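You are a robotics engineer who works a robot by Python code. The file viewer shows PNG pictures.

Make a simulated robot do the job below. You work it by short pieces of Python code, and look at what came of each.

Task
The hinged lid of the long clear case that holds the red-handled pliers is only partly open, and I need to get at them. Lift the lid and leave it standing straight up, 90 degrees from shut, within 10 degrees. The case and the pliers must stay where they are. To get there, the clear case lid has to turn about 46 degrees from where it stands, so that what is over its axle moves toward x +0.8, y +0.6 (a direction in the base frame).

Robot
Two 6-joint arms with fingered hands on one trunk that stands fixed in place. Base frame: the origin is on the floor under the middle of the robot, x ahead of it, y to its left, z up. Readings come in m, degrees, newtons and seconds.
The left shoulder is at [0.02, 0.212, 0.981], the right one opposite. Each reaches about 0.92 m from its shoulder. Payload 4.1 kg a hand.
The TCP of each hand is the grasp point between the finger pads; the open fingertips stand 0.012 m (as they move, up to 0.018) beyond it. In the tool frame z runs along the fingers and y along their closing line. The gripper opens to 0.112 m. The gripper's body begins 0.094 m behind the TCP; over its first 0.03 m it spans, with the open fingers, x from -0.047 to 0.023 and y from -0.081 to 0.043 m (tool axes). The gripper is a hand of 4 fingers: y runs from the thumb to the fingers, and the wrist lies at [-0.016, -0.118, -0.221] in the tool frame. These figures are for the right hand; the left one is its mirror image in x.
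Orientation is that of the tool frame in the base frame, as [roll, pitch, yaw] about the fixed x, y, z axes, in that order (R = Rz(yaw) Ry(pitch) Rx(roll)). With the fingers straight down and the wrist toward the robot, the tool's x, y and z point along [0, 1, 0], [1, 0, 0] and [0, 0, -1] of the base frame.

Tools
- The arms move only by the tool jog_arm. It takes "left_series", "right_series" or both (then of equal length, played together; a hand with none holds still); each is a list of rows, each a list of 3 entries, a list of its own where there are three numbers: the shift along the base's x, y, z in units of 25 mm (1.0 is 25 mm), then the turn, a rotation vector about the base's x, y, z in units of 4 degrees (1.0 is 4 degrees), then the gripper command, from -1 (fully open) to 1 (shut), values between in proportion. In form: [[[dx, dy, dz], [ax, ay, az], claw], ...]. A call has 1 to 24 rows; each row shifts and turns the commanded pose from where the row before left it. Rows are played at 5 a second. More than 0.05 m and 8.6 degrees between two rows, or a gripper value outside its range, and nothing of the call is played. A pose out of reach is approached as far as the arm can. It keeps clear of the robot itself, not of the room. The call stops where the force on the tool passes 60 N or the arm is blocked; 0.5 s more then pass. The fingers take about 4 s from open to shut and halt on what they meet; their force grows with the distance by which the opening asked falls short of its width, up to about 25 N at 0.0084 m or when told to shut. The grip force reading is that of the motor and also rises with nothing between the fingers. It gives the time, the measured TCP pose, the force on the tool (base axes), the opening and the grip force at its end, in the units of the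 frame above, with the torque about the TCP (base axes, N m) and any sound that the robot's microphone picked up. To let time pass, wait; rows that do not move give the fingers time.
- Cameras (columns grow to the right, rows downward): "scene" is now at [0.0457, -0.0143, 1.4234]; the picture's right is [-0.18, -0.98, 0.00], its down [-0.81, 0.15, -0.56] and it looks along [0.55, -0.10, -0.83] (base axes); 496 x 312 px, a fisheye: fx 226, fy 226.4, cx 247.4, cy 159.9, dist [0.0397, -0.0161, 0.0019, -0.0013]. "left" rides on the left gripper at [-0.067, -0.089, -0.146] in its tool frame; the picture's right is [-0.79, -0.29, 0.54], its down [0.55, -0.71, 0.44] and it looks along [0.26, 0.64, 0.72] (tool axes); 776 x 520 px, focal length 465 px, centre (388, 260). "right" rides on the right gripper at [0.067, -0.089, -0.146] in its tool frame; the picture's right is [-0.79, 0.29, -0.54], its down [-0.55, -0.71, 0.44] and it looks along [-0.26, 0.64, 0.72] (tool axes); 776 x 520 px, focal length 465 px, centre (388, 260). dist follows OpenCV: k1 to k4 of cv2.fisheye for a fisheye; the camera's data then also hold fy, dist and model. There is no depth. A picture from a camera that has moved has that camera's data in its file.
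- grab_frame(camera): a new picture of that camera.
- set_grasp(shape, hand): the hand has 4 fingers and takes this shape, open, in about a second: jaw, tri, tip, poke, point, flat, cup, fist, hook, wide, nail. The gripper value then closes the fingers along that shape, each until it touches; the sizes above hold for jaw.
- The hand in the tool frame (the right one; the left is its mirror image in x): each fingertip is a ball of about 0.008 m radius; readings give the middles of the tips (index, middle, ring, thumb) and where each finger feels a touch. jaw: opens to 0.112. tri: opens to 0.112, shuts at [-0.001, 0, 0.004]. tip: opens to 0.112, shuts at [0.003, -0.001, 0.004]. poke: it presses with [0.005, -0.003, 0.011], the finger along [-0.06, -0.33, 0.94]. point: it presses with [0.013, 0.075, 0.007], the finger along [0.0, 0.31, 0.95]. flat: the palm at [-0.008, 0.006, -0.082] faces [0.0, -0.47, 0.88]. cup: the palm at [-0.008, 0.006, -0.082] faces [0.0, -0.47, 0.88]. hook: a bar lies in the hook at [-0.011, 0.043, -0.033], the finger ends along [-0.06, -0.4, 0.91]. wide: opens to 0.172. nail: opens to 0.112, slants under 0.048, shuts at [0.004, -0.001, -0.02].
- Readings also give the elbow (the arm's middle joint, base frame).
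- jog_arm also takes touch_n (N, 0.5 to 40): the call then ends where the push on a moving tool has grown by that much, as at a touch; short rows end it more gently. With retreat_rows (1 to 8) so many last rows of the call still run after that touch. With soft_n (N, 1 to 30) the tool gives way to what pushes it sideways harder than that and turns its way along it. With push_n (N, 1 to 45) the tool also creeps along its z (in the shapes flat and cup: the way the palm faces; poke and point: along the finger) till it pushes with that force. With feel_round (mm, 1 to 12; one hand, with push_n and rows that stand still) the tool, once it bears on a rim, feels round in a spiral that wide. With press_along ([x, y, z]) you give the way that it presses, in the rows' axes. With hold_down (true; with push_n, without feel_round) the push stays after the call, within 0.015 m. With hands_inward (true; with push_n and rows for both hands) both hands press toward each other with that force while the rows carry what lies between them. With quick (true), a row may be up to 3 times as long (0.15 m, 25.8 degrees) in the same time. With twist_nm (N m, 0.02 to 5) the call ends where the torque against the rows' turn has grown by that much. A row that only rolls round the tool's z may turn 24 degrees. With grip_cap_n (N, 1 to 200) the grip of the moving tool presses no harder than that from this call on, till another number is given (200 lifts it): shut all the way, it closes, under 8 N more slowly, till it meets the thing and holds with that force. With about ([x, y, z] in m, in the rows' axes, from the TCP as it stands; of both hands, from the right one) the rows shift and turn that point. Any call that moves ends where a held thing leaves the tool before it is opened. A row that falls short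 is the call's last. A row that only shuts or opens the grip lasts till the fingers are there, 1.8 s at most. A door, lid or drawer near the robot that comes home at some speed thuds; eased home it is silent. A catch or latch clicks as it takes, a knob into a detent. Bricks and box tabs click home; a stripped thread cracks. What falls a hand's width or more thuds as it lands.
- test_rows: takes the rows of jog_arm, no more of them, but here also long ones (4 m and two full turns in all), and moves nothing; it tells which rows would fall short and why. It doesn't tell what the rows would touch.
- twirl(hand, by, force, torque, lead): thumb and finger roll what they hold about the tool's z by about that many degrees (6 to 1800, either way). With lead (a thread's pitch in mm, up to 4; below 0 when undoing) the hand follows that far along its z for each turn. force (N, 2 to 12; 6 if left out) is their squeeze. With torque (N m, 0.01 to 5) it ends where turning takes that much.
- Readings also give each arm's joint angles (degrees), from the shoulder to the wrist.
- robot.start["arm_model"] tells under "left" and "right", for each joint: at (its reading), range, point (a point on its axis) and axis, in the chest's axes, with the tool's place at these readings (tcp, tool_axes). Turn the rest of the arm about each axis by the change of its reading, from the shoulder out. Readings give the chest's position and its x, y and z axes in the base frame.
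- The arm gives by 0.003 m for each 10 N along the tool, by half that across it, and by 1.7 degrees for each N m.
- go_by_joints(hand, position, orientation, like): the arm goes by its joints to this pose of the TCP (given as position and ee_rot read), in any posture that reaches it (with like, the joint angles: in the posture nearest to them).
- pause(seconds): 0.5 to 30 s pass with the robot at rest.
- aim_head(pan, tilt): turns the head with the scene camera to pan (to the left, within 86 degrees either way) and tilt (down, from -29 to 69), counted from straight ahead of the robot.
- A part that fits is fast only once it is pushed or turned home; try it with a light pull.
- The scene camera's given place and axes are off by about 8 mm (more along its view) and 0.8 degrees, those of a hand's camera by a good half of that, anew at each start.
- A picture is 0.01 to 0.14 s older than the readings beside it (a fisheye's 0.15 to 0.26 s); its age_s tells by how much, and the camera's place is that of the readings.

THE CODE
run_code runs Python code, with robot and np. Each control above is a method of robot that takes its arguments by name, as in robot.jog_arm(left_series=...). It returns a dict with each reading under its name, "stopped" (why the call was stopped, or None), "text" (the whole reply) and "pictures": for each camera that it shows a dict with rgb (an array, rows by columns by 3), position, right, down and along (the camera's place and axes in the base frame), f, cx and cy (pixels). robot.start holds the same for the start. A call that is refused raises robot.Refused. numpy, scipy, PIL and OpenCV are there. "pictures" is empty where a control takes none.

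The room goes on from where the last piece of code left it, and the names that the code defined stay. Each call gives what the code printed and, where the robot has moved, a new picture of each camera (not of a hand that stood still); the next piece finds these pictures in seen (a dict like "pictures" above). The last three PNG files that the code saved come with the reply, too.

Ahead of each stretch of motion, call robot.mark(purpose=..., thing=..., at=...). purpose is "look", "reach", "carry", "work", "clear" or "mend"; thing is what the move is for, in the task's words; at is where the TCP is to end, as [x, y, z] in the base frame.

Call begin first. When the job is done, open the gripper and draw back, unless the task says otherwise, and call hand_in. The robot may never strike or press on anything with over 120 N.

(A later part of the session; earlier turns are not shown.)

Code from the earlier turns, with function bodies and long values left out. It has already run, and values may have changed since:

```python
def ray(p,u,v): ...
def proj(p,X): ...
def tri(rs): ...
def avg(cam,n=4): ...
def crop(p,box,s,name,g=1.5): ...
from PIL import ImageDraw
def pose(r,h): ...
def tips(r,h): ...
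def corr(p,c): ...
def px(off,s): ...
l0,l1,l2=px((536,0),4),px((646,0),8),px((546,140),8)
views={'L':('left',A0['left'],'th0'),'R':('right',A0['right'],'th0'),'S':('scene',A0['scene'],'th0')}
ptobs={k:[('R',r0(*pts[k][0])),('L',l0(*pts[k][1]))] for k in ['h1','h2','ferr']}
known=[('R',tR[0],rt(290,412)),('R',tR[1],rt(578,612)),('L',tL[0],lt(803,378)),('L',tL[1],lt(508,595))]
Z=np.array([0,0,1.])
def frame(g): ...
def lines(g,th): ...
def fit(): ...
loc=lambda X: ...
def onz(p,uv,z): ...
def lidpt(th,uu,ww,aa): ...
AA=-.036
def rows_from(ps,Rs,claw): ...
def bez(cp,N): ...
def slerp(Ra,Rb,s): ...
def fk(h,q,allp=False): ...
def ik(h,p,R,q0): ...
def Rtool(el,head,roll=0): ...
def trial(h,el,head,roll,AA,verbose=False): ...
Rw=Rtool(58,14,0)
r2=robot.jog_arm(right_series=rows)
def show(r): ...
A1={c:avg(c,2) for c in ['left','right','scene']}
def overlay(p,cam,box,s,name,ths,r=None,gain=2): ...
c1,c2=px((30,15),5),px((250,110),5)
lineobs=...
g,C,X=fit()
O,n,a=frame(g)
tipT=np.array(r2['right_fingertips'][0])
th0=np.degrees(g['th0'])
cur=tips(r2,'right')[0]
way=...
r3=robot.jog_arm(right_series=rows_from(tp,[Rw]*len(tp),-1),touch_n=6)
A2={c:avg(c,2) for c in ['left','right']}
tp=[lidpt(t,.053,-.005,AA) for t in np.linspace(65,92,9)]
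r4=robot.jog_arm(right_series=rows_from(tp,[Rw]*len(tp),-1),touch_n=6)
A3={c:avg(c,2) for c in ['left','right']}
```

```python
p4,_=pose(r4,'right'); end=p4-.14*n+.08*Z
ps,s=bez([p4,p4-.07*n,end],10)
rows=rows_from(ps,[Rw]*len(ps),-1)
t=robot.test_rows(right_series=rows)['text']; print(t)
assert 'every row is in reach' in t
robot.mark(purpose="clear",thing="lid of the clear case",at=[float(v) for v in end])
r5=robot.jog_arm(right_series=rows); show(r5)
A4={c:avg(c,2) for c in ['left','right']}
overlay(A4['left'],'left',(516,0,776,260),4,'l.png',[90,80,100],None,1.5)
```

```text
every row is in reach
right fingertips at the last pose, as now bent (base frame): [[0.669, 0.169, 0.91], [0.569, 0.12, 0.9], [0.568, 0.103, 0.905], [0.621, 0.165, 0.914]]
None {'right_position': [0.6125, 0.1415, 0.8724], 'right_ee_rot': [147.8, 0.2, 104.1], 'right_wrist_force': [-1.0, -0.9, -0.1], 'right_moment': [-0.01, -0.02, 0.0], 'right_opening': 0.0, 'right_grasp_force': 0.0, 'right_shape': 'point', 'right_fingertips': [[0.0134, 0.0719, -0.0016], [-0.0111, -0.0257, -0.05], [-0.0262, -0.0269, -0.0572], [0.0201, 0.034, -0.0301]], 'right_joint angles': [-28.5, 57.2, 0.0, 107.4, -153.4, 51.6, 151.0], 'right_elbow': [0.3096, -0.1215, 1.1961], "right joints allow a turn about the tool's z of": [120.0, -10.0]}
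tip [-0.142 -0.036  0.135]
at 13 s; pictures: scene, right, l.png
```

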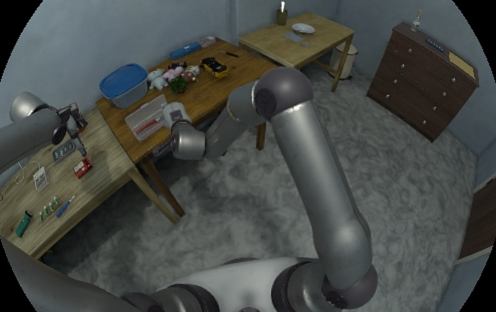

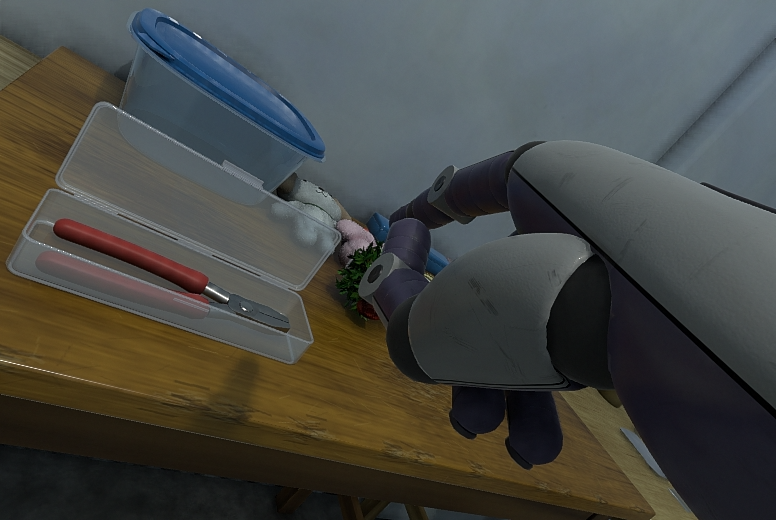

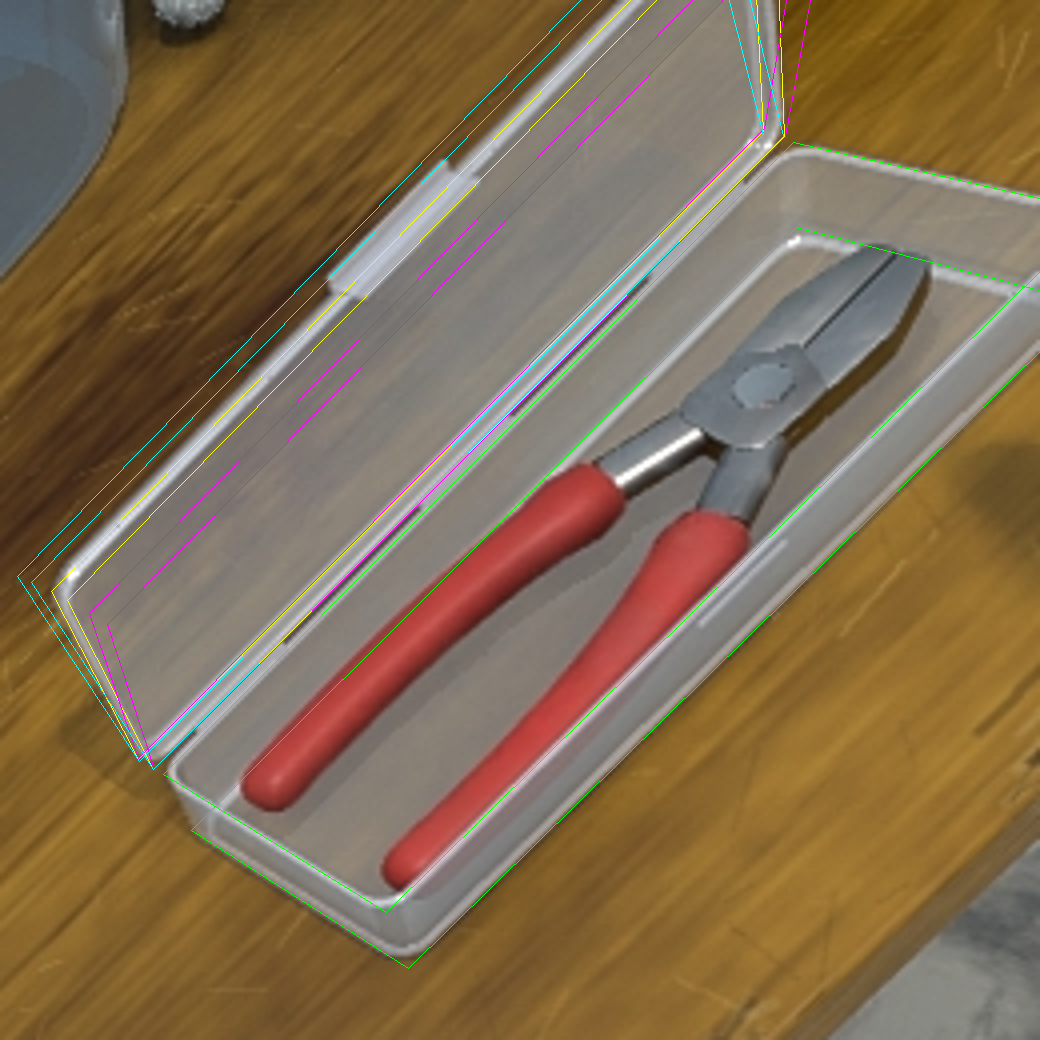

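```python
r6=robot.set_grasp(shape="jaw",hand="right"); show(r6)
A5={c:avg(c,2) for c in ['left']}
overlay(A5['left'],'left',(516,0,776,260),4,'l.png',[90],None,1.5)
```

```text
None {'right_position': [0.6129, 0.1417, 0.8721], 'right_ee_rot': [148.0, 0.1, 104.2], 'right_wrist_force': [-0.3, -0.1, -0.2], 'right_moment': [0.01, 0.0, 0.0], 'right_opening': 0.1039, 'right_grasp_force': 0.0, 'right_shape': 'jaw', 'right_fingertips': [[0.0117, 0.0633, 0.0041], [-0.0107, 0.0546, 0.0067], [-0.0329, 0.0531, 0.0031], [0.0008, -0.0601, 0.0036]], 'right_joint angles': [-28.5, 57.3, 0.0, 107.3, -153.3, 51.5, 150.9], 'right_elbow': [0.3132, -0.1207, 1.1942]}
tip [-0.146 -0.036  0.125]
at 14 s; pictures: scene, right, l.png
```

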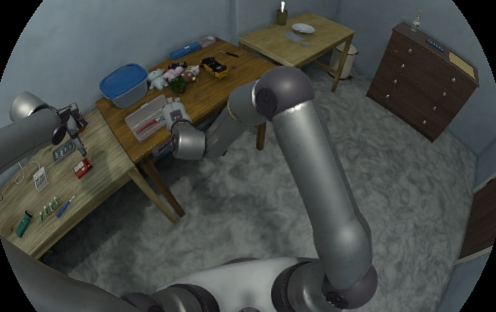

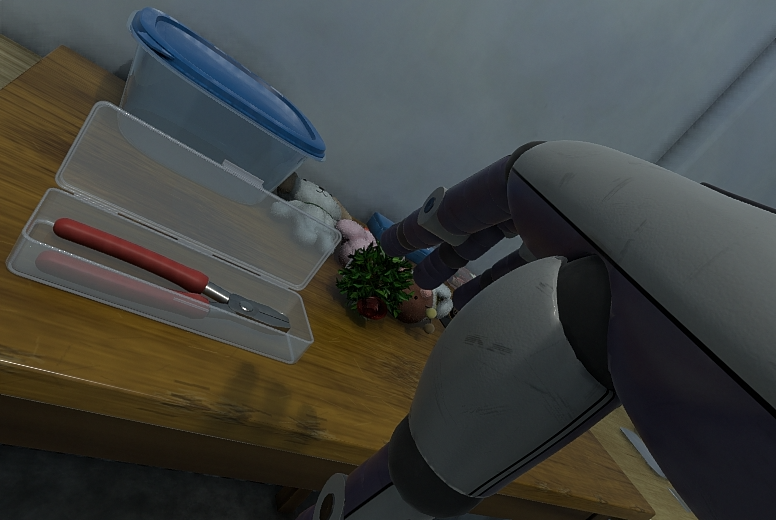

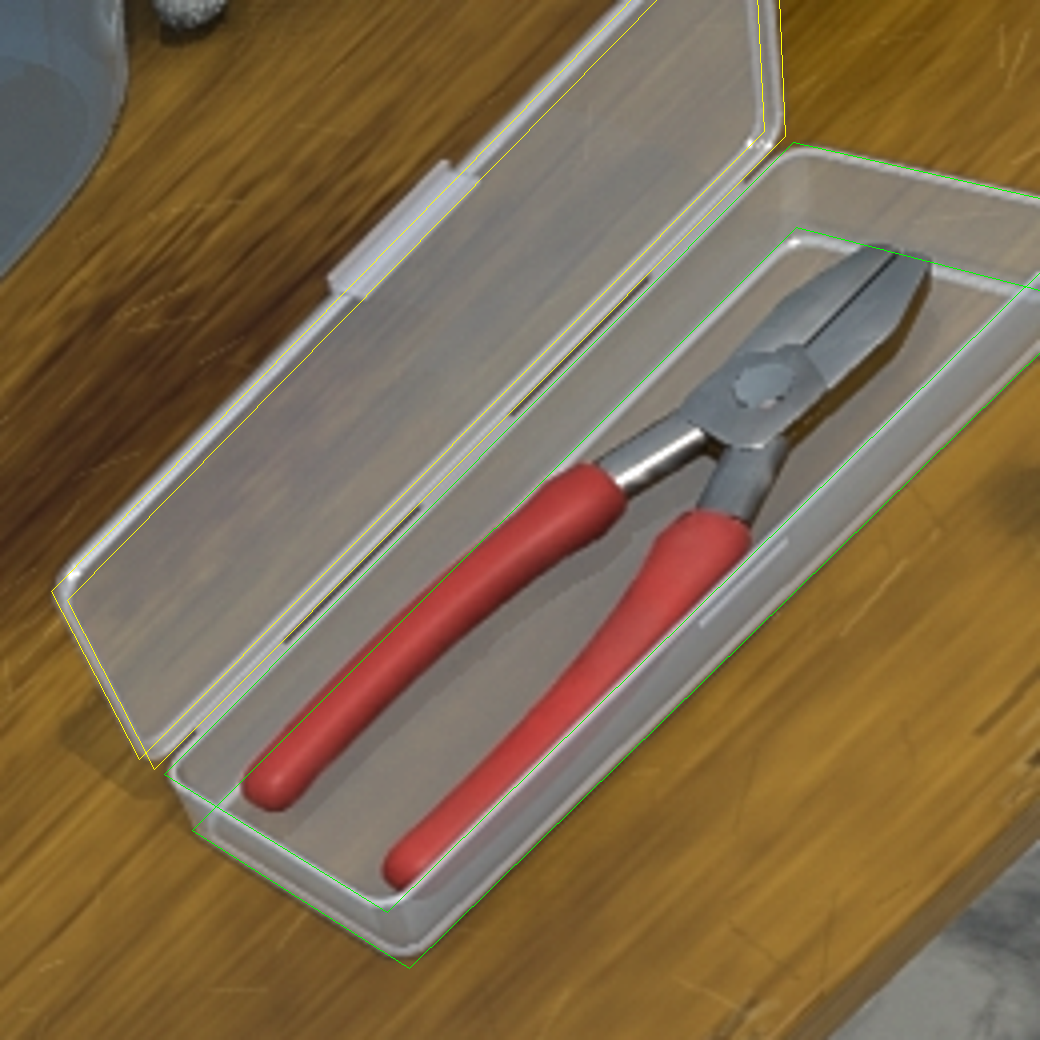

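Request:
hand_in()

```text
Handed in.
```

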